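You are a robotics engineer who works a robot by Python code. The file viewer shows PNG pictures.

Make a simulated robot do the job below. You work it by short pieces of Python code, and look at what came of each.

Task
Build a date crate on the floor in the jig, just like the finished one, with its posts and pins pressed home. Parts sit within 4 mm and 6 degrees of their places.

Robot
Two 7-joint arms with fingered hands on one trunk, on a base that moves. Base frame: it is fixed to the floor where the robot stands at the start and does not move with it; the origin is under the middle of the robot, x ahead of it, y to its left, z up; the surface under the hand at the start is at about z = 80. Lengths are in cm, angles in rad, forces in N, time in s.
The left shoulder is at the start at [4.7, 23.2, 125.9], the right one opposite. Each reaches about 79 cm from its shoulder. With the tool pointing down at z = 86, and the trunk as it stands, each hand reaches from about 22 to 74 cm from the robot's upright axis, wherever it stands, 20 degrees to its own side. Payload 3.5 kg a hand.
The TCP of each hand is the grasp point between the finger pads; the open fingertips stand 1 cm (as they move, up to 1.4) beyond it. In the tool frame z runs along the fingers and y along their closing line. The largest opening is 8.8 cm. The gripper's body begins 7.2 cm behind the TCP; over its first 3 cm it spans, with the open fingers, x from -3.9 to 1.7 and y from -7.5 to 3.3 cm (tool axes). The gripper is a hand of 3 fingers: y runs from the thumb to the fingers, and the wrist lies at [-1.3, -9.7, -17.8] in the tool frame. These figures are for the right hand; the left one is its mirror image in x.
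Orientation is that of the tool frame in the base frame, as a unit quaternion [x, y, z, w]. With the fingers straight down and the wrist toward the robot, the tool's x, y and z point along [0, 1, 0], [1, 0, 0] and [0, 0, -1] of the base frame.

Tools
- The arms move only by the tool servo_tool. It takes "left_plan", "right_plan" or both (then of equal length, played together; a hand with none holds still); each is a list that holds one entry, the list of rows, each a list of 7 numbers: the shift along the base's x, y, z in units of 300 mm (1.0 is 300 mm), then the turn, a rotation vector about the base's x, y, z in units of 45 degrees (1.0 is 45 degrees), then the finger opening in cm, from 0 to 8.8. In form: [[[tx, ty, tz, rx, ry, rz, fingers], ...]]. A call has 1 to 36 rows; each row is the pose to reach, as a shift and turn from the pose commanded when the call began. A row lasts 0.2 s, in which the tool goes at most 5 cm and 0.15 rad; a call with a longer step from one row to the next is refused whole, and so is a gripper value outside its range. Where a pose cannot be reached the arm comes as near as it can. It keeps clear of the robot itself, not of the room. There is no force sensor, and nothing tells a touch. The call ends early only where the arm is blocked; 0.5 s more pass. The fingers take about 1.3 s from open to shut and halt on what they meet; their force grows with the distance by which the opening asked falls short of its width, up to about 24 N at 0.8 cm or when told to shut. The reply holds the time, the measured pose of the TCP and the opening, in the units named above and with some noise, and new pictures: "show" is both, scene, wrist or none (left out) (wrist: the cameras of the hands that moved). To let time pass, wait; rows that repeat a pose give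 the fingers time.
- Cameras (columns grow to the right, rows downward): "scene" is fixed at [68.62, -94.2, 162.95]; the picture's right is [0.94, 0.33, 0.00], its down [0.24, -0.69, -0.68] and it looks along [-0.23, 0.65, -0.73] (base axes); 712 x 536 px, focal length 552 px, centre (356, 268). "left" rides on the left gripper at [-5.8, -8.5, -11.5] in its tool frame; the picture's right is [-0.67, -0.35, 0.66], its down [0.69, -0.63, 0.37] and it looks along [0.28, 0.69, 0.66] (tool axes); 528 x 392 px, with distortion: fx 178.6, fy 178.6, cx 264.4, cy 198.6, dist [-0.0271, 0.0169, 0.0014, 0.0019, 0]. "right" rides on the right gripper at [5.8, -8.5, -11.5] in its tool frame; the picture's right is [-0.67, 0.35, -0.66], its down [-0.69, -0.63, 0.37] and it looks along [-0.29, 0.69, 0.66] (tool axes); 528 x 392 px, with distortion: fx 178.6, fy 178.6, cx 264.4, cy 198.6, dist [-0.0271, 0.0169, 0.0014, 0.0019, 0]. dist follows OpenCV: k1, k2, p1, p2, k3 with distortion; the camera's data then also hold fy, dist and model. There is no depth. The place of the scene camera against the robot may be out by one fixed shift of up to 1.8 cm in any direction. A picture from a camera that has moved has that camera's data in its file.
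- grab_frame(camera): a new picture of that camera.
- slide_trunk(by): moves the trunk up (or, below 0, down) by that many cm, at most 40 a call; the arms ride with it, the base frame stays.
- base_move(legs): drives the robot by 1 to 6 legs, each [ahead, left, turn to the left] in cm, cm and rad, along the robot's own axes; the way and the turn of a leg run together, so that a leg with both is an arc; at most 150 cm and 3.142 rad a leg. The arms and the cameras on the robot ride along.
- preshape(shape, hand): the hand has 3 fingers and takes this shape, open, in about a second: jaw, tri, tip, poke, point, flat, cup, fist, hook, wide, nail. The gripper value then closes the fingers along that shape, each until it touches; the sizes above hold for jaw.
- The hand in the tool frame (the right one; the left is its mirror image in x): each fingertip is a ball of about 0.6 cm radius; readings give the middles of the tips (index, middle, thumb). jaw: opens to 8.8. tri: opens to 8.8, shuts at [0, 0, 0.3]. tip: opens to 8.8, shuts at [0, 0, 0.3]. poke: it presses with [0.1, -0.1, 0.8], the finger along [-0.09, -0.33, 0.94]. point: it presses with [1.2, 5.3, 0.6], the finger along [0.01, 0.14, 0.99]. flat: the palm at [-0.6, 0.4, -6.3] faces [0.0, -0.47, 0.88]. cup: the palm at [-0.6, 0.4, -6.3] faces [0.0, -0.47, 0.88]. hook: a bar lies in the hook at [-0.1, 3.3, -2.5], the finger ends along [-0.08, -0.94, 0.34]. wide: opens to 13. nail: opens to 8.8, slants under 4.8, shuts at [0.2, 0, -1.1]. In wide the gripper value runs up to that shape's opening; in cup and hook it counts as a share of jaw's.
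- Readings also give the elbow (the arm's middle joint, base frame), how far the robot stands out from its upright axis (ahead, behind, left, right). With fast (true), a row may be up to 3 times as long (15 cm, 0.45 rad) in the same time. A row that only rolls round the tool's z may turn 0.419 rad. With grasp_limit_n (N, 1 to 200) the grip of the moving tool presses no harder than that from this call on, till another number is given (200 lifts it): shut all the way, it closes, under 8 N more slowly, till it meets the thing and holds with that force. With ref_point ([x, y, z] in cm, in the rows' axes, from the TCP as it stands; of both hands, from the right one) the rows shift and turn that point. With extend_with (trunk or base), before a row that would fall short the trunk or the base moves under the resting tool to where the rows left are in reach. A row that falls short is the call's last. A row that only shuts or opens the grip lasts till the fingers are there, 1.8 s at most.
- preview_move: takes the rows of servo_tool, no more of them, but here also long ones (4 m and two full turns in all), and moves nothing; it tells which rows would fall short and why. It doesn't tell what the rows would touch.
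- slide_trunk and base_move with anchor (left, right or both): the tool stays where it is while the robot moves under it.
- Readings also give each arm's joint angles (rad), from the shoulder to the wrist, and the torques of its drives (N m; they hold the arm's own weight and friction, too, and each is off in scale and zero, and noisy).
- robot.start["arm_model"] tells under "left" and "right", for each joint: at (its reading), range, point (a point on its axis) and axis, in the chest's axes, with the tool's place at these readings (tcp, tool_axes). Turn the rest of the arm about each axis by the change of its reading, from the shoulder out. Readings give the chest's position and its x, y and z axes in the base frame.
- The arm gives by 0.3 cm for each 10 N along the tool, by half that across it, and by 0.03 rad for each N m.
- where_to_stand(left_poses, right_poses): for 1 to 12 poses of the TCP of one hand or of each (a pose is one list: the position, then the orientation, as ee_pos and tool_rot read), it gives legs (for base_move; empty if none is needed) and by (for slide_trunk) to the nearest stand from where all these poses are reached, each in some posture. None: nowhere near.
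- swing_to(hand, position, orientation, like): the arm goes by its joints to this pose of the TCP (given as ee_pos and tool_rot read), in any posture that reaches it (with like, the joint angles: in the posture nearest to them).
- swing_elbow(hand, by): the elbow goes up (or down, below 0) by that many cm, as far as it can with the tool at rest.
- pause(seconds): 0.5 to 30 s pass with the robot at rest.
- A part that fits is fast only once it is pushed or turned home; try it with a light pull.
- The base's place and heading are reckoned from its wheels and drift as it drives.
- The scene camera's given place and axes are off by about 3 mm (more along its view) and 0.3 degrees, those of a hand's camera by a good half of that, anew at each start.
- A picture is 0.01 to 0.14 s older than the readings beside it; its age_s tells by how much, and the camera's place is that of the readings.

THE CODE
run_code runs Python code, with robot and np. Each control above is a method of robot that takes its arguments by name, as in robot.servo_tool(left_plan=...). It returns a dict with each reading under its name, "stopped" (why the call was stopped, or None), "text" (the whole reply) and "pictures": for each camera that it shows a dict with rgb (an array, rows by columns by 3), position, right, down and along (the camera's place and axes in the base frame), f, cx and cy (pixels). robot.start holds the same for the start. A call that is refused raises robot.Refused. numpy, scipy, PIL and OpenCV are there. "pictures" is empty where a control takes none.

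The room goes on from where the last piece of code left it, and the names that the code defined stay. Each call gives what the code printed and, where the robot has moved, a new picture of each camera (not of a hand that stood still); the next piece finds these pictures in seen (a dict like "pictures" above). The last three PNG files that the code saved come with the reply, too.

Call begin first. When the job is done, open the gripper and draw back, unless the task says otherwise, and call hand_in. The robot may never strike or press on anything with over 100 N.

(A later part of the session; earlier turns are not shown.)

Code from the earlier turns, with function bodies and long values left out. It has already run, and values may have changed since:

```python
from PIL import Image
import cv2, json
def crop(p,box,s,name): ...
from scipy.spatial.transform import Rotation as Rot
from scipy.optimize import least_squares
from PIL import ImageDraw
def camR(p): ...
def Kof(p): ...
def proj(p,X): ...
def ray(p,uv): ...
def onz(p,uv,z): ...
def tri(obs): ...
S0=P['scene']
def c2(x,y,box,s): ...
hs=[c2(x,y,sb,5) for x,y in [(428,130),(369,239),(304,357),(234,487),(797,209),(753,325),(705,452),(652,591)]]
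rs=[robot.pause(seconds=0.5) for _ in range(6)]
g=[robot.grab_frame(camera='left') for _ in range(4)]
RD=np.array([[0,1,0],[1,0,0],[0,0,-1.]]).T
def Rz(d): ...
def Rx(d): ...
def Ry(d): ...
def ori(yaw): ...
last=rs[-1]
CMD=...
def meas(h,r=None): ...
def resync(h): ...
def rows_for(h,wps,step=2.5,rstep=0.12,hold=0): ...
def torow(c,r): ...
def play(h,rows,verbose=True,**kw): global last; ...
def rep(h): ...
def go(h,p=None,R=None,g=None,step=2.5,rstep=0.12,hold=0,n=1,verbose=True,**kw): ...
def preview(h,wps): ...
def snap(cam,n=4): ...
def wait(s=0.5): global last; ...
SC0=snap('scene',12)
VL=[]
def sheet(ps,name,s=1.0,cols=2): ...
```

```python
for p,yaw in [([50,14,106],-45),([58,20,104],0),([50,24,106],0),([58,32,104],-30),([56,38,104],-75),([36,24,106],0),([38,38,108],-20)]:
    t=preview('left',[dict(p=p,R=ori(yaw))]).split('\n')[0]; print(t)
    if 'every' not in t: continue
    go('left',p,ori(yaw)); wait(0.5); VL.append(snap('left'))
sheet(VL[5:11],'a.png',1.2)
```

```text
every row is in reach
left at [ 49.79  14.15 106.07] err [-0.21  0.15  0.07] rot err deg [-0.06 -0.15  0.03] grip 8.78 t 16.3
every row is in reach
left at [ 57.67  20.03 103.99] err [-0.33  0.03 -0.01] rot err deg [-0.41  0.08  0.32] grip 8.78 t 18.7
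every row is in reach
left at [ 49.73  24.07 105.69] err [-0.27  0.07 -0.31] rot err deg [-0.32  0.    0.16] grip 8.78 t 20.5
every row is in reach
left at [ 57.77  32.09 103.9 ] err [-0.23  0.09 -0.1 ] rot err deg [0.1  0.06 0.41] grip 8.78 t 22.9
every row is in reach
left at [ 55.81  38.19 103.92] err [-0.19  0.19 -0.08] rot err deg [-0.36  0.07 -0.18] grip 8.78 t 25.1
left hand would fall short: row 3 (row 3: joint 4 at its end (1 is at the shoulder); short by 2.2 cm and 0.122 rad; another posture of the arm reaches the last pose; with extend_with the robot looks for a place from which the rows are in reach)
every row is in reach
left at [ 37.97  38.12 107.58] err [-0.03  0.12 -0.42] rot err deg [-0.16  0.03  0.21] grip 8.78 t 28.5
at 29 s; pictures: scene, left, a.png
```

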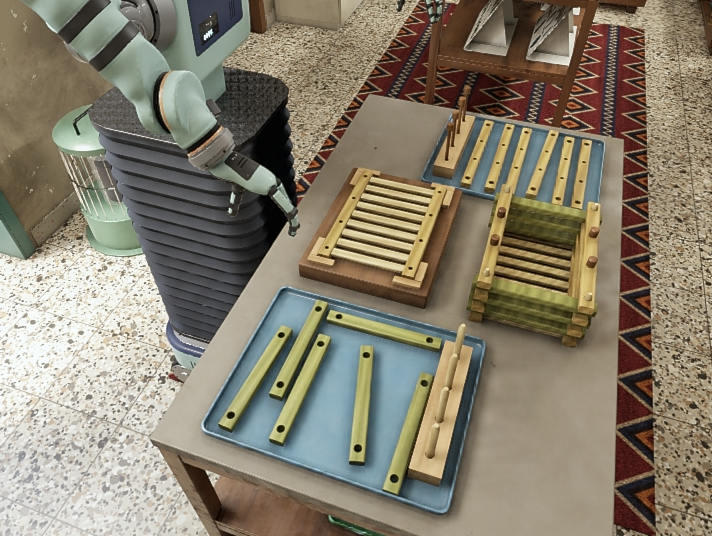

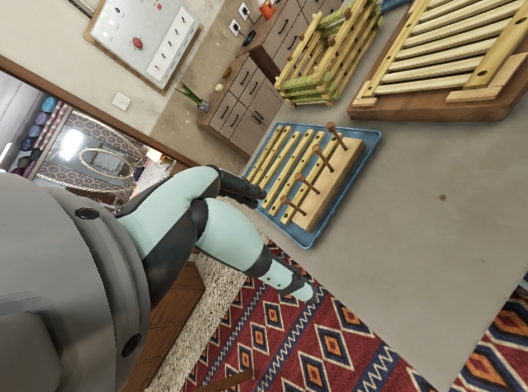

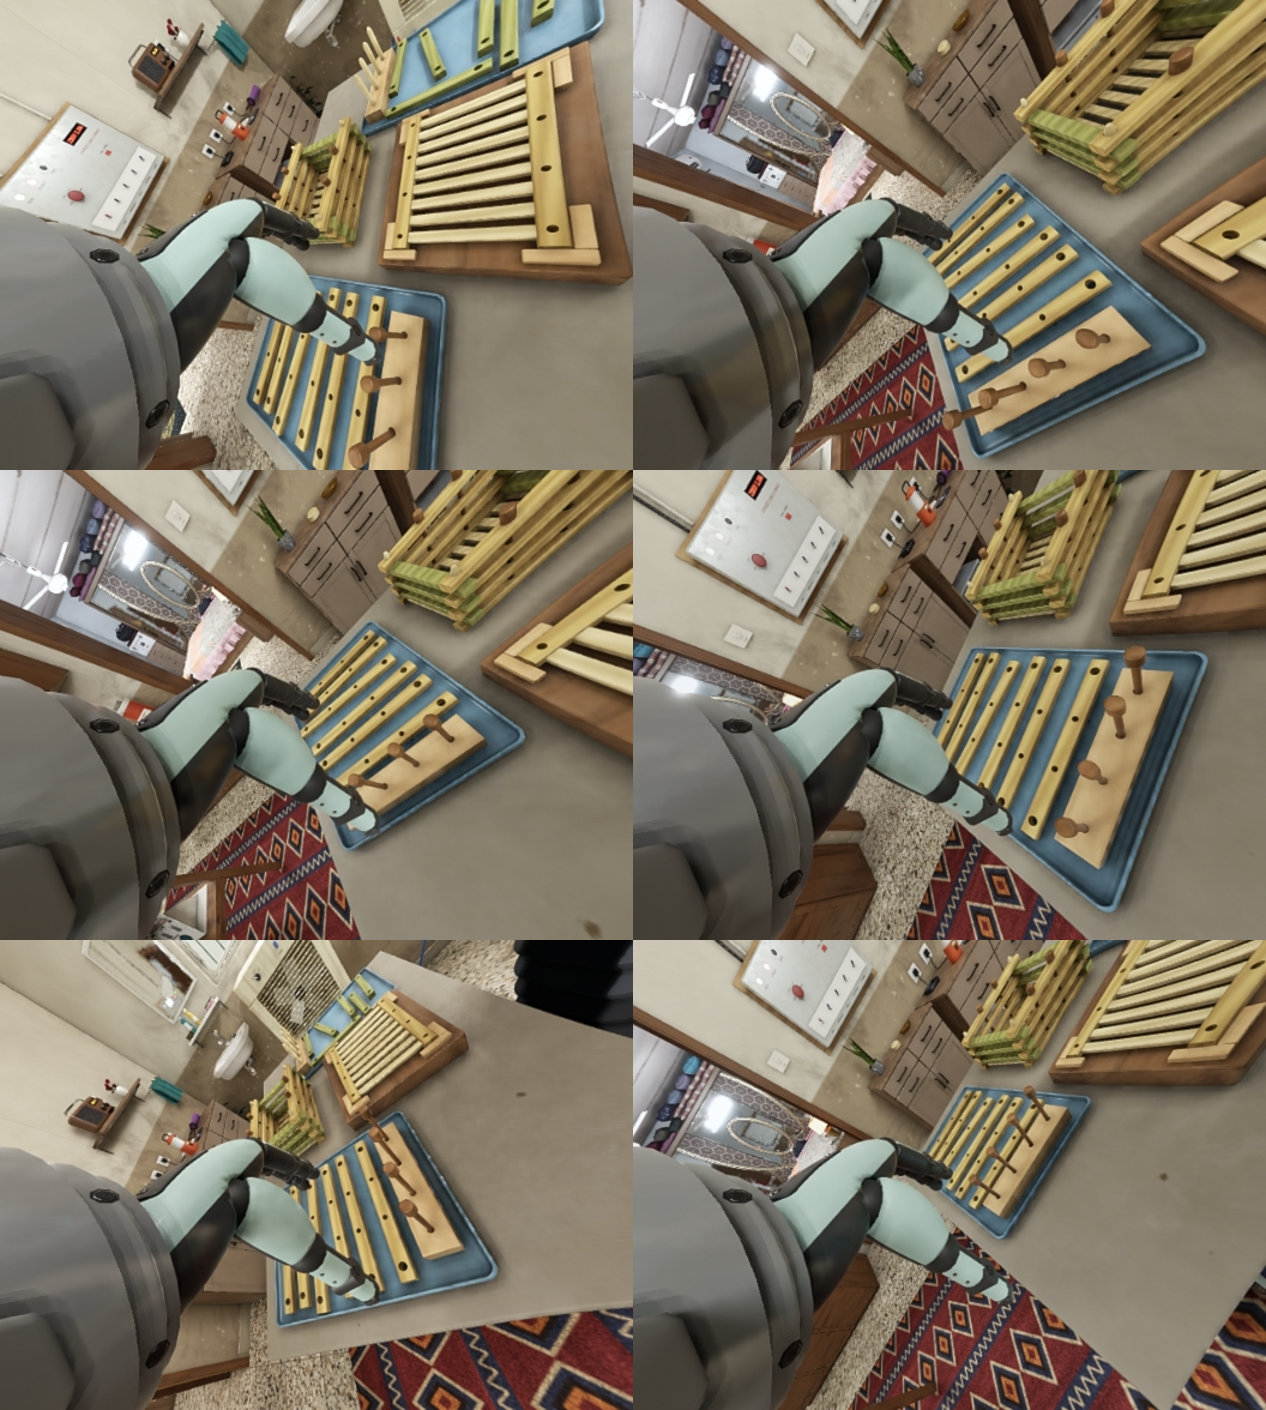

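```python
VR=[]
for p,yaw in [([40,-46,102],0),([50,-48,102],0),([60,-50,103],0),([58,-54,103],40),([50,-40,102],60),([46,-26,102],90),([45,-20,101],45),([44,-10,101],0),([54,-8,101],0),([38,-2,101],0),([42,-22,101],0)]:
    t=preview('right',[dict(p=p,R=ori(yaw))]).split('\n')[0]; print(t)
    if 'every' not in t: continue
    go('right',p,ori(yaw)); wait(0.5); VR.append(snap('right'))
sheet(VR[:6],'a.png',1.2); sheet(VR[6:],'b.png',1.2)
```

```text
every row is in reach
right at [ 39.91 -46.   102.03] err [-0.09  0.    0.03] rot err deg [ 0.08  0.24 -0.  ] grip 8.76 t 30.3
every row is in reach
right at [ 50.01 -47.78 101.91] err [ 0.01  0.22 -0.09] rot err deg [0.08 0.24 0.  ] grip 8.78 t 32.3
right hand would fall short: row 1 (row 1: joint 1, 2 at its end (1 is at the shoulder); short by 5.6 cm and 0.0 rad; another posture of the arm reaches the last pose; with extend_with the robot looks for a place from which the rows are in reach)
right hand would fall short: row 1, 2 (row 1: joint 1, 2 at its end (1 is at the shoulder); short by 1.7 cm and 0.105 rad; the last pose is in reach with the trunk moved by -5.0 cm; with extend_with the robot looks for a place from which the rows are in reach)
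right hand would fall short: row 2 (row 2: joint 1, 2 at its end (1 is at the shoulder); short by 1.3 cm and 0.175 rad; another posture of the arm reaches the last pose; with extend_with the robot looks for a place from which the rows are in reach)
right hand would fall short: row 3 (row 3: joint 1, 2 at its end (1 is at the shoulder); short by 3.8 cm and 0.279 rad; another posture of the arm reaches the last pose; with extend_with the robot looks for a place from which the rows are in reach)
right hand would fall short: row 2 (row 2: joint 2, 7 at its end (1 is at the shoulder); short by 4.9 cm and 0.122 rad; another posture of the arm reaches the last pose; with extend_with the robot looks for a place from which the rows are in reach)
right hand would fall short: row 1 (row 1: joint 2, 7 at its end (1 is at the shoulder); short by 33.6 cm and 0.0 rad; another posture of the arm reaches the last pose; with extend_with the robot looks for a place from which the rows are in reach)
right hand would fall short: row 1 (row 1: joint 2, 7 at its end (1 is at the shoulder); short by 35.5 cm and 0.0 rad; another posture of the arm reaches the last pose; with extend_with the robot looks for a place from which the rows are in reach)
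right hand would fall short: row 1 (row 1: joint 2, 7 at its end (1 is at the shoulder); short by 42.4 cm and 0.0 rad; another posture of the arm reaches the last pose; with extend_with the robot looks for a place from which the rows are in reach)
right hand would fall short: row 1 (row 1: joint 2, 7 at its end (1 is at the shoulder); short by 21.7 cm and 0.017 rad; another posture of the arm reaches the last pose; with extend_with the robot looks for a place from which the rows are in reach)
Traceback (most recent call last):
  File "code8", line 7, in <module>
    sheet(VR[:6],'a.png',1.2); sheet(VR[6:],'b.png',1.2)
                               ~~~~~^^^^^^^^^^^^^^^^^^^^
  File "code6", line 8, in sheet
    w=int(max(i.width for i in ims)*s); h=int(max(i.height for i in ims)*s); rows=(len(ims)+cols-1)//cols
          ~~~^^^^^^^^^^^^^^^^^^^^^^
ValueError: max() iterable argument is empty
at 33 s; pictures: scene, right, a.png
```

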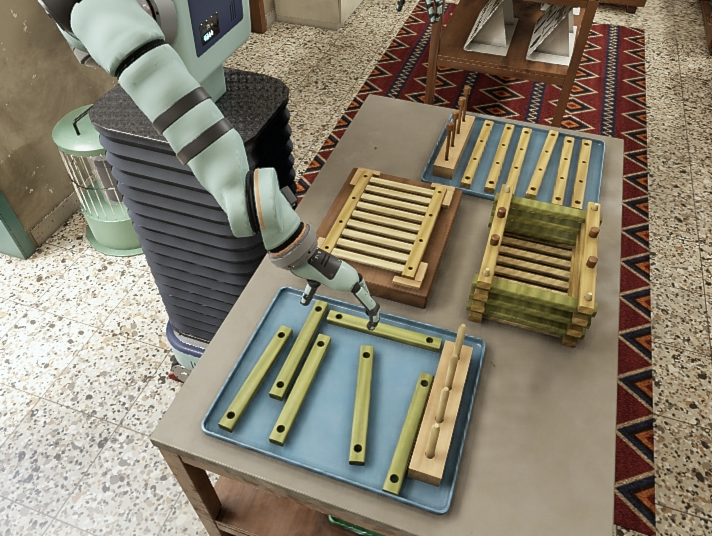

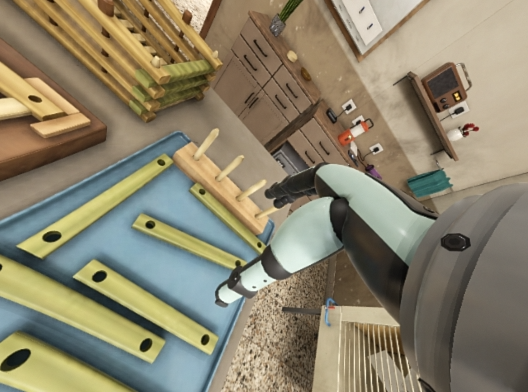

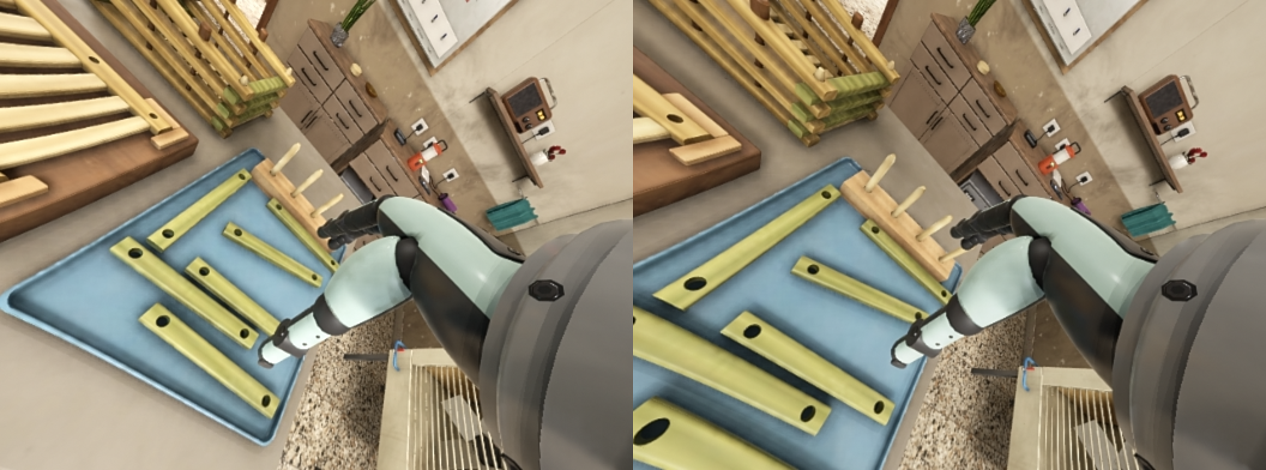

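```python
AM=robot.start['arm_model']
def fk(h,q,r=None,full=False):
    r=r or last; m=AM[h]
    Rt=np.eye(3); t=np.zeros(3); pts=[]; axs=[]
    for i in range(7):
        a=np.array(m['axis'][i]); a=a/np.linalg.norm(a); pt=np.array(m['point'][i])
        pts.append(Rt@pt+t); axs.append(Rt@a)
        Ri=Rot.from_rotvec(a*(q[i]-m['at'][i])).as_matrix()
        t=Rt@(pt-Ri@pt)+t; Rt=Rt@Ri
    C=np.array(r['chest axes']).T; c=np.array(r['chest position'])
    p=C@(Rt@np.array(m['tcp'])+t)+c; R=C@Rt@np.array(m['tool_axes']).T
    if full: return p,R,np.array(pts)@C.T+c,np.array(axs)@C.T
    return p,R
for h in('left','right'):
    print(last[h+'_joint angles'],fk(h,last[h+'_joint angles'])[0],last[h+'_ee_pos'])
def ik(h,p,R,q0,w=0.02):
    rg=np.array(AM[h]['range']); mid=rg.mean(1); half=(rg[:,1]-rg[:,0])/2
    def f(q):
        pp,RR=fk(h,q)
        return np.r_[pp-p,30*Rot.from_matrix(RR@R.T).as_rotvec(),w*10*((q-mid)/half)**3]
    s=least_squares(f,np.clip(q0,rg[:,0]+1e-3,rg[:,1]-1e-3),bounds=(rg[:,0],rg[:,1]))
    return s.x,np.linalg.norm(s.fun[:6]),np.min(np.minimum(s.x-rg[:,0],rg[:,1]-s.x))
rng=np.random.default_rng(0); rg=np.array(AM['right']['range'])
sols=[]
for k in range(25):
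    q,e,m=ik('right',np.array([48,-35,102.]),ori(30),rng.uniform(rg[:,0],rg[:,1]))
    if e<0.1 and not any(np.abs(q-s).max()<0.2 for s in sols):
        sols.append(q); print(q,round(m,2),fk('right',q,full=True)[2][3])
```

```text
[0.965, 2.033, -1.148, 2.232, 1.812, -0.628, 0.365] [ 37.69  38.3  107.2 ] [37.85, 38.12, 107.59]
[-0.956, 2.559, 0.176, 1.508, 0.265, 0.206, 2.087] [ 49.82 -47.61 101.78] [49.91, -47.83, 101.89]
[ 0.42  1.14 -0.16  1.81 -2.26  1.43  2.63] 0.37 [ 13.92 -50.04 112.74]
[ 1.76 -0.08  2.09  1.84 -0.26 -2.01 -1.32] 0.32 [ 33.44 -13.56 125.28]
[ 0.48  1.28 -0.33  1.82  1.73 -1.24  0.29] 0.7 [ 13.68 -51.44 116.69]
[ 1.77 -0.07  2.11  1.84  1.54  2.    0.48] 0.33 [ 33.47 -13.64 125.65]
[0.65 0.19 0.64 1.83 2.43 2.69 1.26] 0.17 [ 22.56 -28.98 100.55]
at 33 s; pictures: none, as the robot has not moved
```

```python
qg=np.array([0.48,1.28,-0.33,1.82,1.73,-1.24,0.29])
for p,yaw in [([33,-48,82],0),([45,-35,82],90),([60,-50,82],0),([64,-36,100],0),([64,-54,100],0),([36.8,-21.5,95],0),([36.8,3.2,95],0),([54.3,3.2,95],0),([54.3,-21.5,95],0),([45.5,3.2,88],90),([45.5,-21.5,88],90),([45.5,3.2,100],90),([45.5,-21.5,100],90),([45.5,-21.5,90],-90),([36.8,3.2,95],45)]:
    q,e,m=ik('right',np.array(p,float),ori(yaw),qg); print(p,yaw,q,round(e,2),round(m,2),fk('right',q,full=True)[2][3])
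print(preview('right',[dict(p=[42,-44,114])]))
q0,e,m=ik('right',np.array([42,-44,114.]),ori(0),np.array(last['right_joint angles']),w=0.001)
q1,e,m=ik('right',np.array([44,-40,114.]),ori(10),qg); print(q0,q1)
for s in np.linspace(0,1,8):
    p,R,pts,_=fk('right',q0+(q1-q0)*s,full=True); print(p,R[:,2],pts[3],pts[5])
```

```text
[33, -48, 82] 0 [-0.06  1.54 -0.71  1.83  0.46 -0.33  1.26] 0.0 0.69 [  3.88 -53.91 120.44]
[45, -35, 82] 90 [ 0.49  0.72 -0.2   1.09  2.   -1.85 -1.06] 0.0 0.86 [ 17.99 -41.85 104.08]
[60, -50, 82] 0 [ 0.93  0.53  0.95  0.29  0.37 -0.92 -0.62] 0.02 0.26 [ 27.72 -37.03 110.45]
[64, -36, 100] 0 [ 0.95  0.9  -0.6   1.16  1.31 -1.28  0.67] 0.0 1.13 [ 26.18 -42.5  115.19]
[64, -54, 100] 0 [ 1.22  0.87 -0.62  0.2   1.73 -1.1  -0.3 ] 0.36 0.17 [ 29.88 -39.7  121.06]
[36.8, -21.5, 95] 0 [ 0.29  0.89 -0.51  2.42  1.02 -1.91  1.6 ] 0.0 0.09 [ 12.04 -45.87 104.76]
[36.8, 3.2, 95] 0 [ 1.28  0.4  -1.43  2.03  1.32 -2.13  2.58] 0.0 0.42 [ 33.24 -26.04 115.15]
[54.3, 3.2, 95] 0 [ 1.23  0.32 -1.16  1.39  1.06 -1.65  1.8 ] 0.0 0.72 [ 32.82 -24.25 113.7 ]
[54.3, -21.5, 95] 0 [ 0.89  0.94 -0.92  1.76  1.09 -1.4   1.4 ] 0.0 0.76 [ 24.67 -43.43 113.78]
[45.5, 3.2, 88] 90 [ 0.92  0.38 -0.92  1.36  1.66 -1.28 -0.35] 0.0 0.78 [ 28.44 -28.6  106.58]
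[45.5, -21.5, 88] 90 [ 0.58  0.76 -0.5   1.49  1.98 -1.62 -0.68] 0.0 0.89 [ 20.08 -41.86 105.77]
[45.5, 3.2, 100] 90 [ 1.11  0.49 -0.88  1.55  1.84 -1.45 -0.08] 0.0 0.89 [ 31.54 -30.3  112.63]
[45.5, -21.5, 100] 90 [ 0.77  0.98 -0.55  1.67  2.22 -1.67 -0.44] 0.0 0.64 [ 22.2  -45.28 112.94]
[45.5, -21.5, 90] -90 [ 0.52 -0.31  0.12  1.59 -0.06 -2.48  2.3 ] 0.0 0.09 [ 17.08 -13.52  98.54]
[36.8, 3.2, 95] 45 [ 1.01  0.57 -1.18  2.09  1.06 -1.51  1.31] 0.0 0.43 [ 29.39 -33.12 110.13]
every row is in reach
right fingertips at the last pose, as now bent (base frame): [[46.8, -43.4, 113.7], [46.9, -44.8, 113.6], [36.9, -43.9, 113.8]]
[-0.11  2.57 -0.33  1.95 -0.45  0.31  2.75] [ 0.33  1.61 -0.02  1.95  1.89 -1.36  0.72]
[ 42. -44. 114.] [-0. -0. -1.] [  8.63 -41.13 147.51] [ 32.32 -45.27 131.79]
[ 46.83 -42.68 117.36] [ 0.29  0.06 -0.96] [  7.36 -44.15 145.35] [ 32.48 -45.33 131.46]
[ 49.98 -43.63 120.66] [ 0.5   0.03 -0.87] [  6.46 -46.84 142.73] [ 32.74 -45.21 131.24]
[ 51.28 -45.8  122.21] [ 0.57 -0.05 -0.82] [  5.97 -49.15 139.71] [ 33.07 -44.94 131.13]
[ 50.97 -47.49 121.35] [ 0.52 -0.12 -0.84] [  5.95 -51.   136.4 ] [ 33.45 -44.55 131.15]
[ 49.49 -47.2  118.72] [ 0.38 -0.12 -0.92] [  6.39 -52.37 132.91] [ 33.85 -44.07 131.28]
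[ 47.1  -44.46 115.8 ] [ 0.18 -0.06 -0.98] [  7.3  -53.21 129.33] [ 34.26 -43.53 131.5 ]
[ 44. -40. 114.] [ 0. -0. -1.] [  8.65 -53.5  125.78] [ 34.68 -42.92 131.79]
at 33 s; pictures: scene
```

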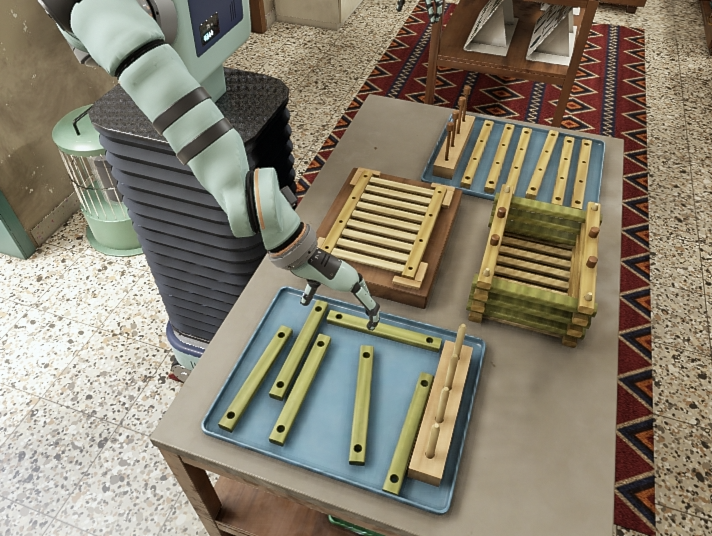

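```python
go('right',[42,-44,114])
last=robot.swing_to(hand='right',position=[44,-40,114],orientation=[float(x) for x in Rot.from_matrix(ori(10)).as_quat()],like=[float(x) for x in q1])
print(last['stopped'],last['right_joint angles'],last['right_ee_pos'],last['chest position'])
CMD['right']['p']=np.array([44,-40,114.]);CMD['right']['R']=ori(10); rep('right')
for p,yaw in [([58,-48,103],0),([56,-52,103],40),([50,-40,102],60),([46,-26,102],90),([45,-20,101],45),([44,-10,101],0),([54,-8,101],0),([40,-2,101],20),([44,-22,101],0)]:
    t=preview('right',[dict(p=p,R=ori(yaw))]).split('\n')[0]; print(t)
    if 'every' not in t: continue
    go('right',p,ori(yaw)); wait(0.5); VR.append(snap('right')); print(last['right_joint angles'])
sheet(VR[2:8],'a.png',1.2); sheet(VR[7:],'b.png',1.2)
```

```text
right at [ 42.2  -43.75 114.42] err [0.2  0.25 0.42] rot err deg [ 0.08 -0.08 -0.  ] grip 8.78 t 34.5
None [0.304, 1.621, -0.019, 1.969, 1.871, -1.332, 0.721] [43.99, -40.1, 114.01] [-1.07, 0.04, 124.29]
right at [ 43.99 -40.1  114.01] err [-0.01 -0.1   0.01] rot err deg [-0.15 -0.18  0.14] grip 8.79 t 37.9
every row is in reach
right at [ 58.08 -48.16 103.13] err [ 0.08 -0.16  0.13] rot err deg [ 0.24  0.08 -0.  ] grip 8.79 t 39.9
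[0.735, 1.14, -0.375, 1.246, 1.522, -1.299, 0.438]
every row is in reach
right at [ 55.89 -52.03 103.09] err [-0.11 -0.03  0.09] rot err deg [-0.01  0.26  0.31] grip 8.79 t 42.0
[0.92, 1.044, -0.243, 0.675, 2.016, -1.693, -0.583]
every row is in reach
right at [ 50.05 -39.9  101.92] err [ 0.05  0.1  -0.08] rot err deg [-0.03 -0.11 -0.02] grip 8.79 t 44.0
[0.602, 1.094, -0.209, 1.36, 2.168, -1.709, -0.415]
every row is in reach
right at [ 46.04 -25.8  102.04] err [0.04 0.2  0.04] rot err deg [0.   0.   0.23] grip 8.79 t 46.2
[0.712, 0.974, -0.382, 1.611, 2.306, -1.871, -0.426]
every row is in reach
right at [ 45.19 -19.9  101.1 ] err [0.19 0.1  0.1 ] rot err deg [-0.02  0.26  0.08] grip 8.79 t 48.6
[0.595, 0.976, -0.428, 2.037, 1.59, -1.494, 0.492]
every row is in reach
right at [ 43.76  -9.86 101.01] err [-0.24  0.14  0.01] rot err deg [-0.08 -0.08  0.  ] grip 8.79 t 51.0
[0.859, 0.66, -0.799, 2.164, 1.3, -2.227, 1.988]
every row is in reach
right at [ 53.96  -7.85 101.06] err [-0.04  0.15  0.06] rot err deg [-0.16 -0.    0.08] grip 8.79 t 53.1
[0.998, 0.536, -0.777, 1.73, 1.145, -1.934, 1.648]
every row is in reach
right at [ 39.74  -2.2  100.95] err [-0.26 -0.2  -0.05] rot err deg [-0.04 -0.25 -0.05] grip 8.79 t 55.4
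[0.913, 0.527, -0.895, 2.183, 1.253, -2.108, 1.763]
every row is in reach
right at [ 43.59 -22.   101.08] err [-0.41  0.    0.08] rot err deg [0.08 0.08 0.08] grip 8.79 t 58.1
[0.618, 1.002, -0.546, 2.26, 1.285, -1.894, 1.627]
at 59 s; pictures: scene, right, a.png, b.png
```

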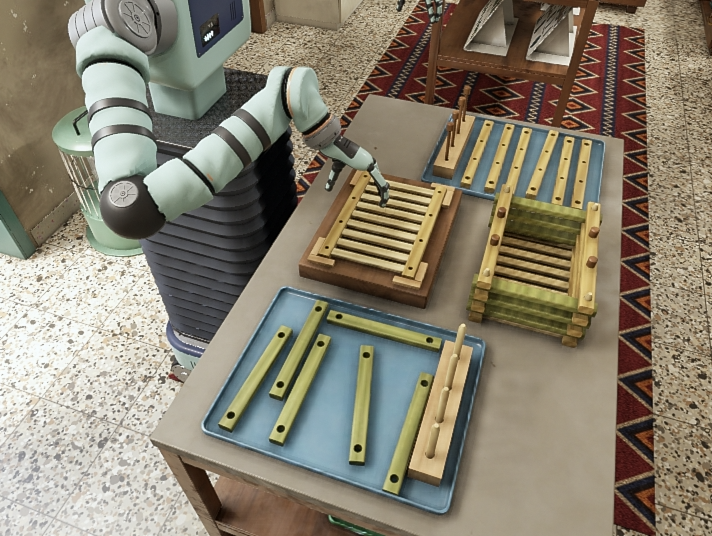

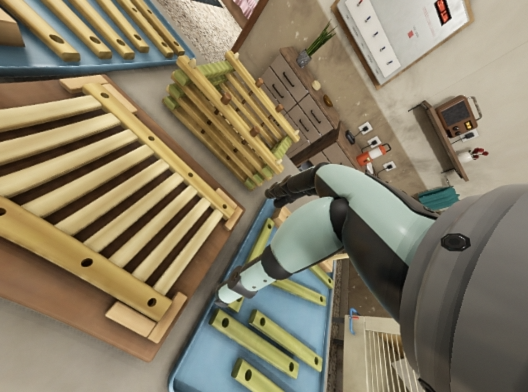

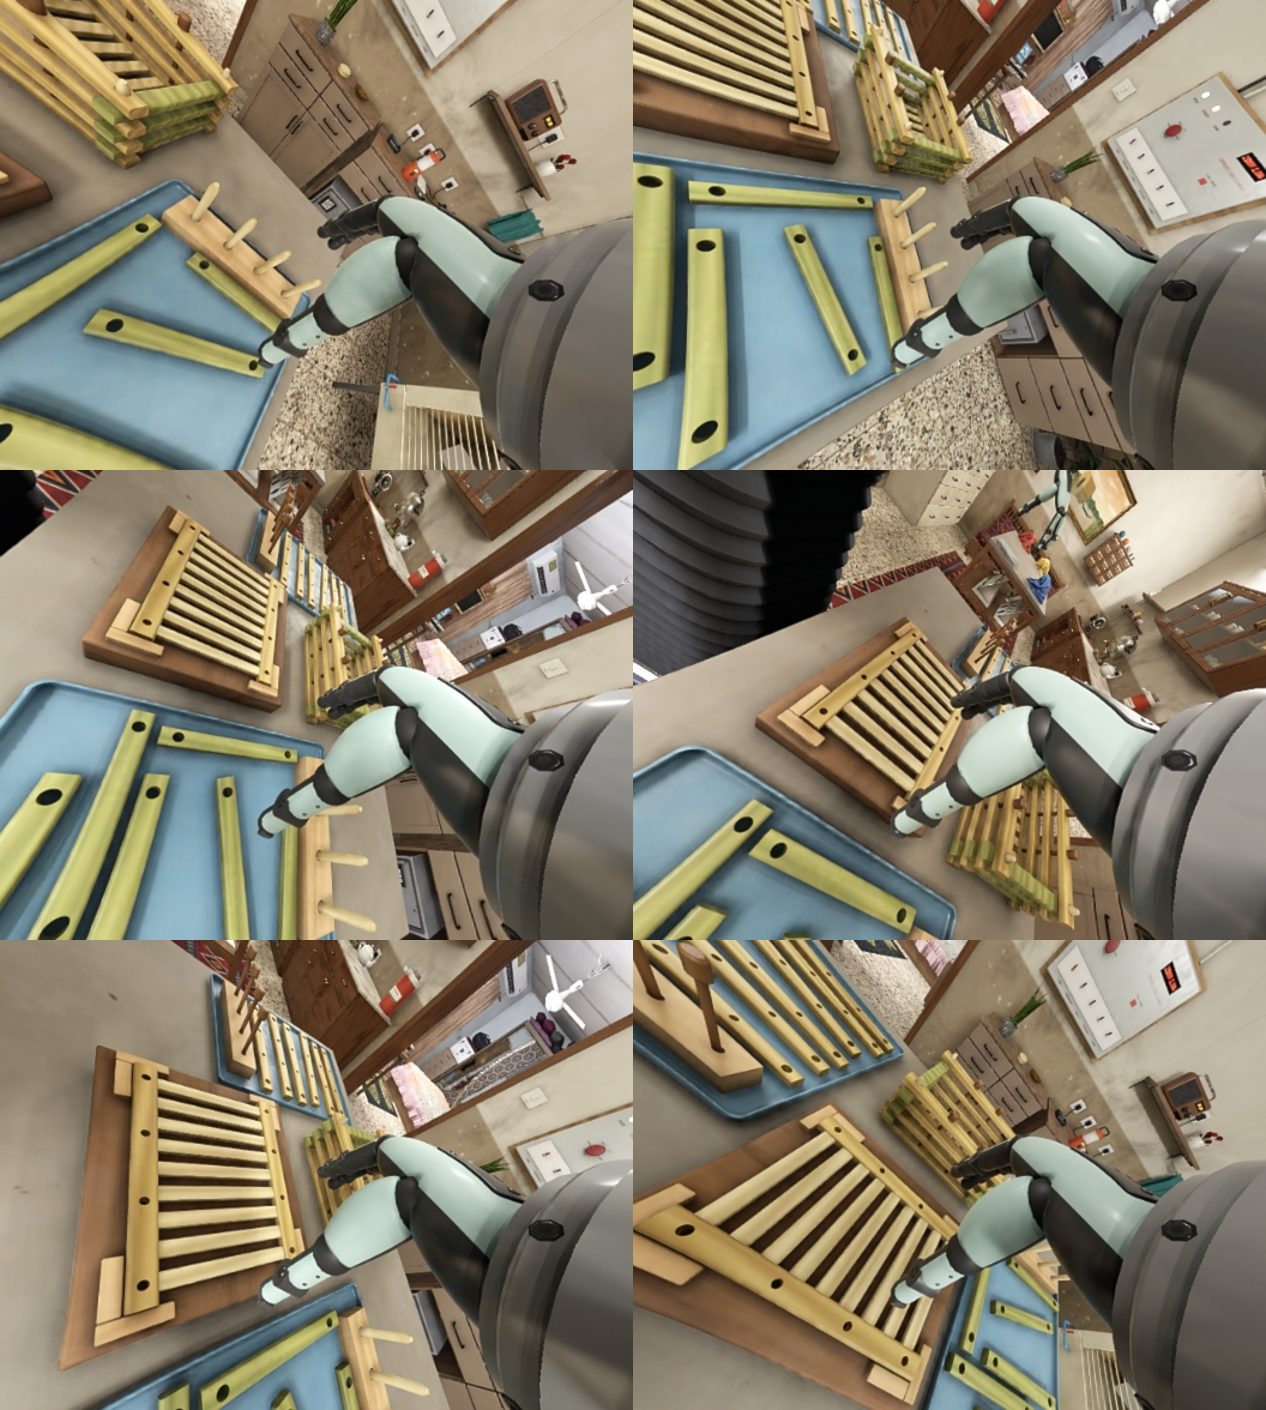

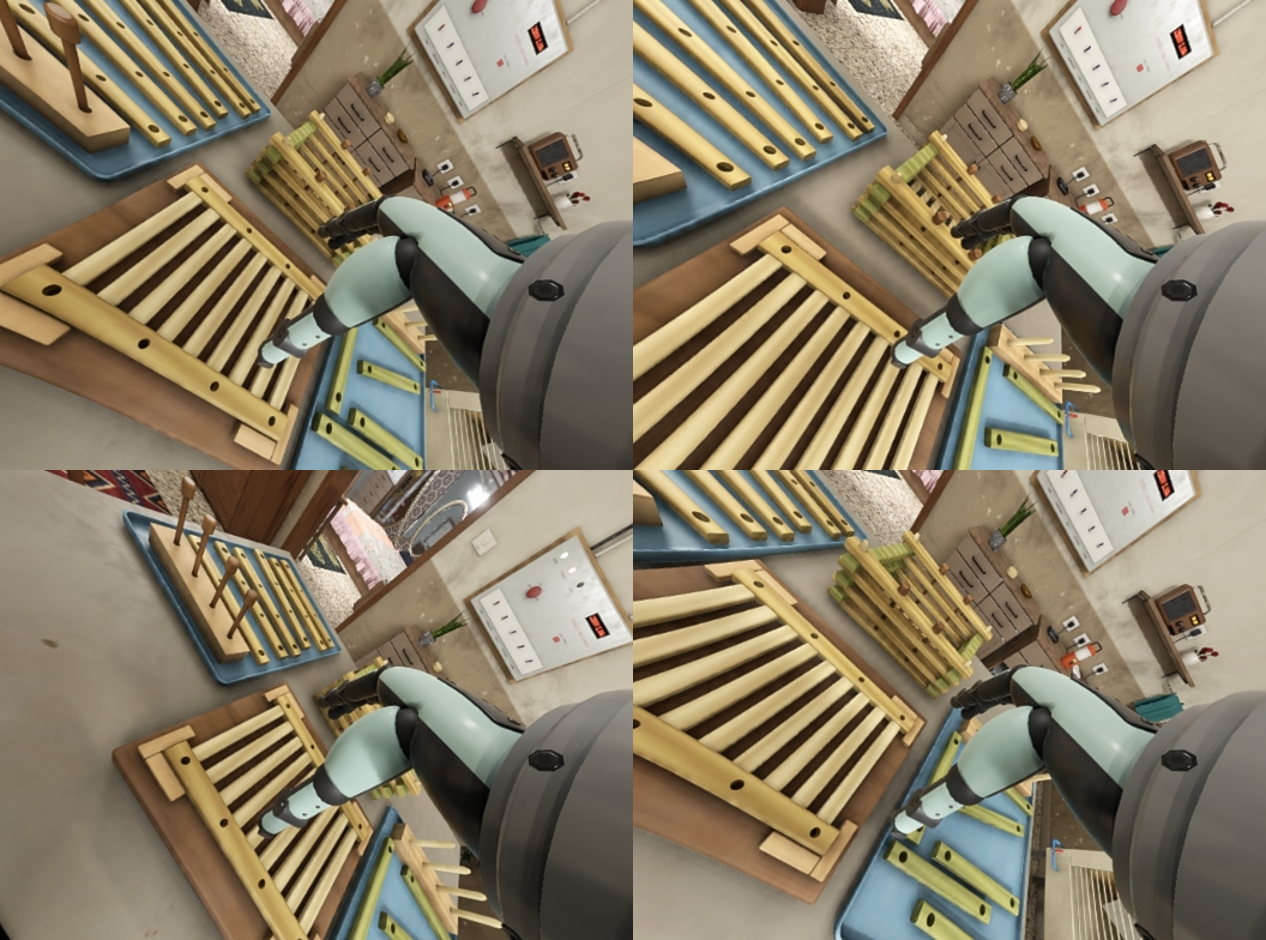

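```python
from scipy import ndimage as ndi
def img(p): return p['f32'] if 'f32' in p else p['rgb'].astype(np.float32)
def warp(p,O,U,V,w,h,res):
    # plane patch centred on O, picture right=U, down=V
    a=(np.arange(int(w/res))-(int(w/res)-1)/2)*res; b=(np.arange(int(h/res))-(int(h/res)-1)/2)*res
    A,B=np.meshgrid(a,b); X=np.asarray(O,float)+A[...,None]*np.asarray(U,float)+B[...,None]*np.asarray(V,float)
    uv=proj(p,X.reshape(-1,3)); d=(X.reshape(-1,3)-p['position'])@np.array(p['along']); uv[d<0.5]=-100
    uv=uv.reshape(A.shape+(2,)).astype(np.float32)
    return cv2.remap(img(p),uv[...,0],uv[...,1],cv2.INTER_CUBIC,borderValue=0),X,uv
def u8(a): return np.clip(a,0,255).astype(np.uint8)
def findhole(p,X,rad,search=0.9,n=(0,0,1),dbg=False):
    n=np.array(n,float); U=np.cross([0,1,0],n); U/=np.linalg.norm(U); V=np.cross(U,n)
    res=0.04; W=2*(search+rad+0.5)
    c=proj(p,X); H_,W_=p['rgb'].shape[:2]
    if (np.asarray(X)-p['position'])@np.array(p['along'])<2 or not(5<c[0]<W_-5 and 5<c[1]<H_-5): return None
    I,XX,uv=warp(p,X,U,V,W,W,res); g=I[...,0]*.5+I[...,1]*.5
    k=int((rad+0.35)/res); yy,xx=np.mgrid[-k:k+1,-k:k+1]*res; rr=np.hypot(xx,yy)
    inn=(rr<rad*0.75).astype(np.float32); ring=((rr>rad+0.12)&(rr<rad+0.35)).astype(np.float32)
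    mi=cv2.filter2D(g,-1,inn/inn.sum()); mr=cv2.filter2D(g,-1,ring/ring.sum()); sr=np.sqrt(np.maximum(cv2.filter2D(g*g,-1,ring/ring.sum())-mr*mr,0))
    sc=mr-mi-1.0*sr; D=np.linalg.norm(XX-np.asarray(X),axis=2); sc[D>search]=-1e9
    j,i=np.unravel_index(np.argmax(sc),sc.shape); C=XX[j,i]
    for it in range(3):
        D=np.linalg.norm(XX-C,axis=2); rg_=(D>rad+0.15)&(D<rad+0.35); bg=np.median(g[rg_]); lo=np.percentile(g[D<rad],15)
        wgt=np.clip(((bg-g)/max(bg-lo,1)-0.3)/0.3,0,1)*(D<rad+0.25)
        if wgt.sum()<1: return None
        C=(XX*wgt[...,None]).sum((0,1))/wgt.sum()
    r=np.sqrt(wgt.sum()*res*res/np.pi); col=np.median(I[rg_],0)
    ok=(bg-lo>45) and (col[1]-col[2]>25) and (np.percentile(g[rg_],5)>lo+0.4*(bg-lo)) and abs(r-rad)<0.17
    if dbg: print(C,r,bg,lo,col,np.percentile(g[rg_],5),ok)
    return dict(X=C,uv=proj(p,C),r=r) if ok else None
# first guesses from the scene picture
pts={}; rads={}
for k,h in enumerate(hs): pts['J%d'%k]=onz(S0,h,85.3); rads['J%d'%k]=0.42
gb=(190,275)
G=[((328,215),(147,504)),((462,121),(324,394)),((469,247),(326,553)),((536,149),(862,235)),((635,287),(604,624)),((843,390),(735,733))]
for k,(a,b) in enumerate(G):
    for s,q in zip('ab',(a,b)): pts['G%d%s'%(k,s)]=onz(S0,c2(*q,gb,3.6),82.3); rads['G%d%s'%(k,s)]=0.62
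yb=(410,70)
Y=[[(390,273),(357,355),(323,443),(287,539)],[(493,290),(467,374),(437,464),(406,562)],[(581,311),(557,395),(531,488),(502,587)],[(714,323),(683,407),(651,497),(616,594)],[(796,356),(779,444),(760,540),(740,642)],[(883,370),(870,460),(854,556),(838,660)]]
for k,hh in enumerate(Y):
    for s,q in zip('abcd',hh): pts['Y%d%s'%(k,s)]=onz(S0,c2(*q,yb,5),82.3); rads['Y%d%s'%(k,s)]=0.62 if s in'ad' else 0.42
views=[SC0]+VL+VR
for n in pts:
    obs=[]
    for v in views:
        d=findhole(v,pts[n],rads[n],search=1.5 if v['cam']!='scene' else 0.6)
        if d: obs.append((v,d))
    hv=[(v,d['uv']) for v,d in obs if v['cam']!='scene']
    if len(hv)>=2:
        X,e=tri(hv); print(n,pts[n],X,len(hv),np.abs(e).max(),'r',np.round(np.median([d['r'] for v,d in obs]),2))
    else: print(n,pts[n],len(hv))
```

```text
J0 [37.06  2.64 85.3 ] [37.28  2.43 85.71] 13 4.9 r 0.44
J1 [37.1  -5.58 85.3 ] [37.3  -5.56 85.66] 11 3.1 r 0.42
J2 [ 37.08 -13.74  85.3 ] [ 37.3  -13.59  85.61] 13 2.5 r 0.43
J3 [ 37.13 -21.93  85.3 ] [ 37.3  -21.61  85.57] 11 1.4 r 0.44
J4 [54.33  2.62 85.3 ] [54.29  2.48 85.81] 14 1.9 r 0.43
J5 [54.37 -5.58 85.3 ] [54.35 -5.51 85.69] 17 1.6 r 0.42
J6 [ 54.41 -13.77  85.3 ] [ 54.3  -13.53  85.71] 15 2.9 r 0.41
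J7 [ 54.44 -21.94  85.3 ] [ 54.25 -21.51  85.78] 13 2.0 r 0.43
G0a [ 36.28 -42.68  82.3 ] [ 36.27 -41.51  82.02] 7 4.3 r 0.63
G0b [ 35.29 -59.83  82.3 ] [ 35.15 -58.21  82.22] 2 1.2 r 0.64
G1a [ 40.36 -34.87  82.3 ] [ 40.25 -33.84  82.  ] 11 2.8 r 0.64
G1b [ 40.39 -52.11  82.3 ] [ 40.27 -50.67  82.19] 5 1.1 r 0.64
G2a [ 43.66 -42.17  82.3 ] [ 43.53 -40.96  82.07] 10 1.5 r 0.63
G2b [ 43.8  -59.35  82.3 ] [ 43.62 -58.07  82.06] 4 1.6 r 0.65
G3a [ 44.64 -35.34  82.3 ] [ 44.49 -34.25  82.06] 12 2.5 r 0.64
G3b [ 61.8  -35.08  82.3 ] [ 61.5  -33.91  82.11] 16 3.0 r 0.62
G4a [ 52.15 -41.71  82.3 ] [ 51.89 -40.52  82.08] 13 1.2 r 0.63
G4b [ 56.35 -58.43  82.3 ] [ 56.01 -57.05  82.07] 8 1.1 r 0.61
G5a [ 63.11 -43.96  82.3 ] [ 62.77 -42.64  82.16] 13 2.0 r 0.64
G5b [ 62.96 -61.1   82.3 ] [ 62.54 -59.58  82.23] 4 0.5 r 0.59
Y0a [59.42 38.07 82.3 ] [59.27 37.98 82.2 ] 7 1.1 r 0.61
Y0b [59.16 29.92 82.3 ] [58.96 30.05 82.26] 9 4.2 r 0.43
Y0c [58.97 21.82 82.3 ] [58.78 22.06 82.19] 13 2.8 r 0.43
Y0d [58.82 13.66 82.3 ] [58.54 14.17 82.31] 14 1.7 r 0.62
Y1a [64.82 38.23 82.3 ] [64.5  38.08 82.32] 8 1.1 r 0.6
Y1b [64.74 30.08 82.3 ] [64.4  30.22 82.23] 10 2.8 r 0.42
Y1c [64.55 21.94 82.3 ] [64.21 22.26 82.34] 12 2.0 r 0.42
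Y1d [64.44 13.76 82.3 ] [64.12 14.31 82.31] 13 1.4 r 0.63
Y2a [69.45 37.76 82.3 ] [69.09 37.71 82.31] 7 1.2 r 0.6
Y2b [69.3  29.73 82.3 ] [68.86 29.81 82.31] 12 2.8 r 0.43
Y2c [69.16 21.49 82.3 ] [68.72 21.89 82.31] 12 1.8 r 0.43
Y2d [68.97 13.37 82.3 ] [68.58 13.94 82.29] 16 1.3 r 0.62
Y3a [76.11 38.9  82.3 ] [75.65 38.87 82.29] 4 0.8 r 0.59
Y3b [75.39 30.76 82.3 ] [74.82 30.87 82.4 ] 11 2.2 r 0.43
Y3c [74.72 22.67 82.3 ] [74.25 23.02 82.3 ] 13 1.7 r 0.43
Y3d [74.04 14.59 82.3 ] [73.4  15.07 82.51] 10 1.0 r 0.63
Y4a [80.36 37.22 82.3 ] [79.97 37.39 82.2 ] 2 0.4 r 0.62
Y4b [80.18 29.13 82.3 ] [79.51 29.28 82.36] 12 1.9 r 0.44
Y4c [79.98 20.95 82.3 ] [79.15 21.32 82.47] 10 1.2 r 0.43
Y4d [79.79 12.93 82.3 ] [79.46 13.28 82.13] 6 2.0 r 0.61
Y5a [84.64 37.39 82.3 ] [84.   37.53 82.34] 3 0.6 r 0.6
Y5b [84.49 29.24 82.3 ] [83.33 29.29 82.7 ] 6 0.8 r 0.44
Y5c [84.26 21.15 82.3 ] [83.59 21.5  82.36] 11 1.4 r 0.44
Y5d [84.08 13.09 82.3 ] [83.29 13.56 82.42] 10 1.0 r 0.61
at 59 s; pictures: none, as the robot has not moved
```

```python
CAL={'left':np.zeros(6),'right':np.zeros(6),'scene':np.zeros(6)}
def applyd(p,d):
    q=dict(p); R=camR(p); U,_,Vt=np.linalg.svd(R); R=U@Vt
    q['position']=np.array(p['position'])+R.T@d[:3]
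    R2=Rot.from_rotvec(d[3:]).as_matrix()@R; q['right'],q['down'],q['along']=R2; return q
def cal(p): 
    q=applyd(p,CAL[p['cam']]); return q
def gather(views,pts,search):
    O=[]
    for i,v in enumerate(views):
        vc=cal(v)
        for n in pts:
            d=findhole(vc,pts[n],rads[n],search=search)
            if d:
                dd=d['X']-vc['position']; el=-dd[2]/np.linalg.norm(dd)
                if el>0.45: O.append((i,n,d['uv']))
    return O
def bundle(views,pts,O,vs=(0.05,0.0015)):
    names=sorted(set(n for _,n,_ in O)); ix={n:k for k,n in enumerate(names)}; cams=['left','right','scene']
    x0=np.r_[np.concatenate([CAL[c] for c in cams]),np.zeros(6*len(views)),np.concatenate([pts[n] for n in names])]
    per=[([ix[n] for j,n,_ in O if j==i],np.array([u for j,n,u in O if j==i])) for i in range(len(views))]
    o=18+6*len(views)
    def f(x):
        X=x[o:].reshape(-1,3); r=[]
        for i,v in enumerate(views):
            if len(per[i][0])==0: continue
            c=cams.index(v['cam']); q=applyd(v,x[6*c:6*c+6]+x[18+6*i:24+6*i])
            r.append(((proj(q,X[per[i][0]])-per[i][1])/0.25).ravel())
        r.append(x[:12]/np.tile([.2,.2,.2,.004,.004,.004],2)); r.append(x[12:18]/np.array([1.5,1.5,1.5,.006,.006,.006]))
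        r.append(x[18:o]/np.tile([vs[0]]*3+[vs[1]]*3,len(views)))
        return np.concatenate(r)
    s=least_squares(f,x0,loss='soft_l1',f_scale=2,x_scale='jac',max_nfev=25); x=s.x
    for c in range(3): CAL[cams[c]]=x[6*c:6*c+6]
    for n in names: pts[n]=x[o+3*ix[n]:o+3*ix[n]+3]
    e=s.fun[:2*len(O)]*.25; print('n',len(O),'rms',np.sqrt(np.mean(e**2)),'med',np.median(abs(e)))
    return x[18:o].reshape(-1,6)
# init from triangulation
for n in pts:
    hv=[(v,d['uv']) for v in VL+VR for d in [findhole(v,pts[n],rads[n],search=1.5)] if d]
    if len(hv)>=2: pts[n]=tri(hv)[0]
O=gather(views,pts,1.6); dv=bundle(views,pts,O)
O=gather(views,pts,0.5); dv=bundle(views,pts,O)
for c in CAL: print(c,CAL[c][:3],np.degrees(CAL[c][3:]))
print(np.c_[dv[:,:3],np.degrees(dv[:,3:])])
for n in pts: print(n,pts[n])
```

```text
n 453 rms 0.08017359753291163 med 0.04832217422844565
n 453 rms 0.08026131308790022 med 0.04780514565665328
left [-0.25 -0.    0.06] [-0.11 -0.08 -0.08]
right [0.12 0.01 0.32] [ 0.06 -0.01  0.04]
scene [-0.02 -0.89  1.83] [ 0.17 -0.17  0.01]
[[-0.   -0.    0.    0.01 -0.01  0.  ]
 [-0.08  0.01  0.01 -0.04  0.03  0.  ]
 [-0.01 -0.03  0.03 -0.03  0.02  0.04]
 [ 0.04 -0.05  0.08  0.01 -0.03  0.01]
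 [ 0.01  0.07  0.02  0.   -0.02 -0.08]
 [-0.01 -0.03 -0.12 -0.03  0.02 -0.02]
 [ 0.01 -0.01  0.03  0.03  0.01 -0.01]
 [-0.02  0.02 -0.03  0.06  0.03  0.01]
 [-0.01 -0.01  0.01 -0.02  0.03  0.06]
 [-0.03  0.02 -0.05  0.01  0.03 -0.  ]
 [ 0.03 -0.01 -0.02 -0.02 -0.06  0.06]
 [ 0.04  0.03  0.01  0.02 -0.07 -0.1 ]
 [ 0.09  0.01  0.03 -0.02 -0.1   0.02]
 [-0.08  0.03 -0.03  0.07  0.1   0.02]
 [-0.01  0.01 -0.02  0.02  0.03 -0.01]
 [-0.02 -0.03 -0.05 -0.07  0.08 -0.03]
 [ 0.03 -0.   -0.01  0.01 -0.03  0.  ]
 [-0.05 -0.01 -0.03 -0.01  0.02 -0.02]
 [-0.04  0.02  0.05 -0.04 -0.03 -0.01]
 [ 0.09 -0.06  0.07  0.01 -0.07  0.03]
 [ 0.01  0.03  0.09 -0.    0.03  0.04]
 [ 0.02  0.05 -0.01  0.05 -0.04 -0.07]
 [-0.01 -0.04 -0.03 -0.02  0.01  0.01]]
J0 [37.49  2.37 85.77]
J1 [37.5  -5.62 85.75]
J2 [ 37.49 -13.61  85.74]
J3 [ 37.48 -21.6   85.74]
J4 [54.49  2.38 85.78]
J5 [54.49 -5.61 85.76]
J6 [ 54.47 -13.61  85.74]
J7 [ 54.47 -21.6   85.74]
G0a [ 36.4  -41.57  82.13]
G0b [ 35.3  -58.51  82.12]
G1a [ 40.41 -33.86  82.14]
G1b [ 40.43 -50.86  82.14]
G2a [ 43.73 -41.04  82.12]
G2b [ 43.77 -58.03  82.14]
G3a [ 44.66 -34.29  82.13]
G3b [ 61.63 -33.98  82.15]
G4a [ 52.05 -40.62  82.13]
G4b [ 56.15 -57.1   82.14]
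G5a [ 62.95 -42.75  82.15]
G5b [ 62.72 -59.73  82.13]
Y0a [59.46 38.02 82.2 ]
Y0b [59.23 30.03 82.18]
Y0c [59.01 22.06 82.18]
Y0d [58.83 14.08 82.2 ]
Y1a [64.85 38.14 82.23]
Y1b [64.69 30.17 82.19]
Y1c [64.53 22.19 82.21]
Y1d [64.39 14.21 82.21]
Y2a [69.43 37.75 82.24]
Y2b [69.19 29.78 82.21]
Y2c [69.01 21.81 82.2 ]
Y2d [68.81 13.83 82.24]
Y3a [75.99 38.83 82.25]
Y3b [75.22 30.88 82.22]
Y3c [74.53 22.94 82.22]
Y3d [73.85 14.99 82.25]
Y4a [80.16 37.19 82.26]
Y4b [79.91 29.26 82.22]
Y4c [79.68 21.29 82.21]
Y4d [79.57 13.28 82.24]
Y5a [84.35 37.36 82.25]
Y5b [84.19 29.4  82.25]
Y5c [83.96 21.44 82.23]
Y5d [83.75 13.46 82.21]
at 59 s; pictures: none, as the robot has not moved
```

```python
def grid(I,a0,b0,res,step=1,flipv=True,lab=1):
    im=Image.fromarray(u8(I)); d=ImageDraw.Draw(im,'RGBA'); h,w=I.shape[:2]
    for a in np.arange(np.ceil((a0-w*res/2)/step)*step,a0+w*res/2,step):
        x=(a-a0)/res+(w-1)/2; d.line([(x,0),(x,h)],fill=(255,0,0,55))
        if round(a/step)%lab==0: d.text((x+2,2),'%g'%round(a,2),fill=(255,255,255,255),stroke_width=1,stroke_fill=(0,0,0))
    for b in np.arange(np.ceil((b0-h*res/2)/step)*step,b0+h*res/2,step):
        y=-(b-b0)/res+(h-1)/2; d.line([(0,y),(w,y)],fill=(255,0,0,55))
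        if round(b/step)%lab==0: d.text((2,y+1),'%g'%round(b,2),fill=(255,255,255,255),stroke_width=1,stroke_fill=(0,0,0))
    return np.array(im)
def top(p,c,w,h,res=0.04,g=1,lab=1):
    I=warp(cal(p),c,[1,0,0],[0,-1,0],w,h,res)[0]; return grid(I,c[0],c[1],res,g,lab=lab) if g else u8(I)
def side(p,c,ax,w,h,res=0.04,g=1,lab=1):
    U=[1,0,0] if ax=='x' else [0,1,0]
    I=warp(cal(p),c,U,[0,0,-1],w,h,res)[0]; return grid(I,c[0 if ax=='x' else 1],c[2],res,g,lab=lab) if g else u8(I)
crop(VR[2],(120,130,290,280),6,'a.png'); crop(VR[4],(220,220,350,392),6,'b.png'); crop(SC0,(400,310,490,495),6,'c.png')
```

```text
at 59 s; pictures: a.png, b.png, c.png
```

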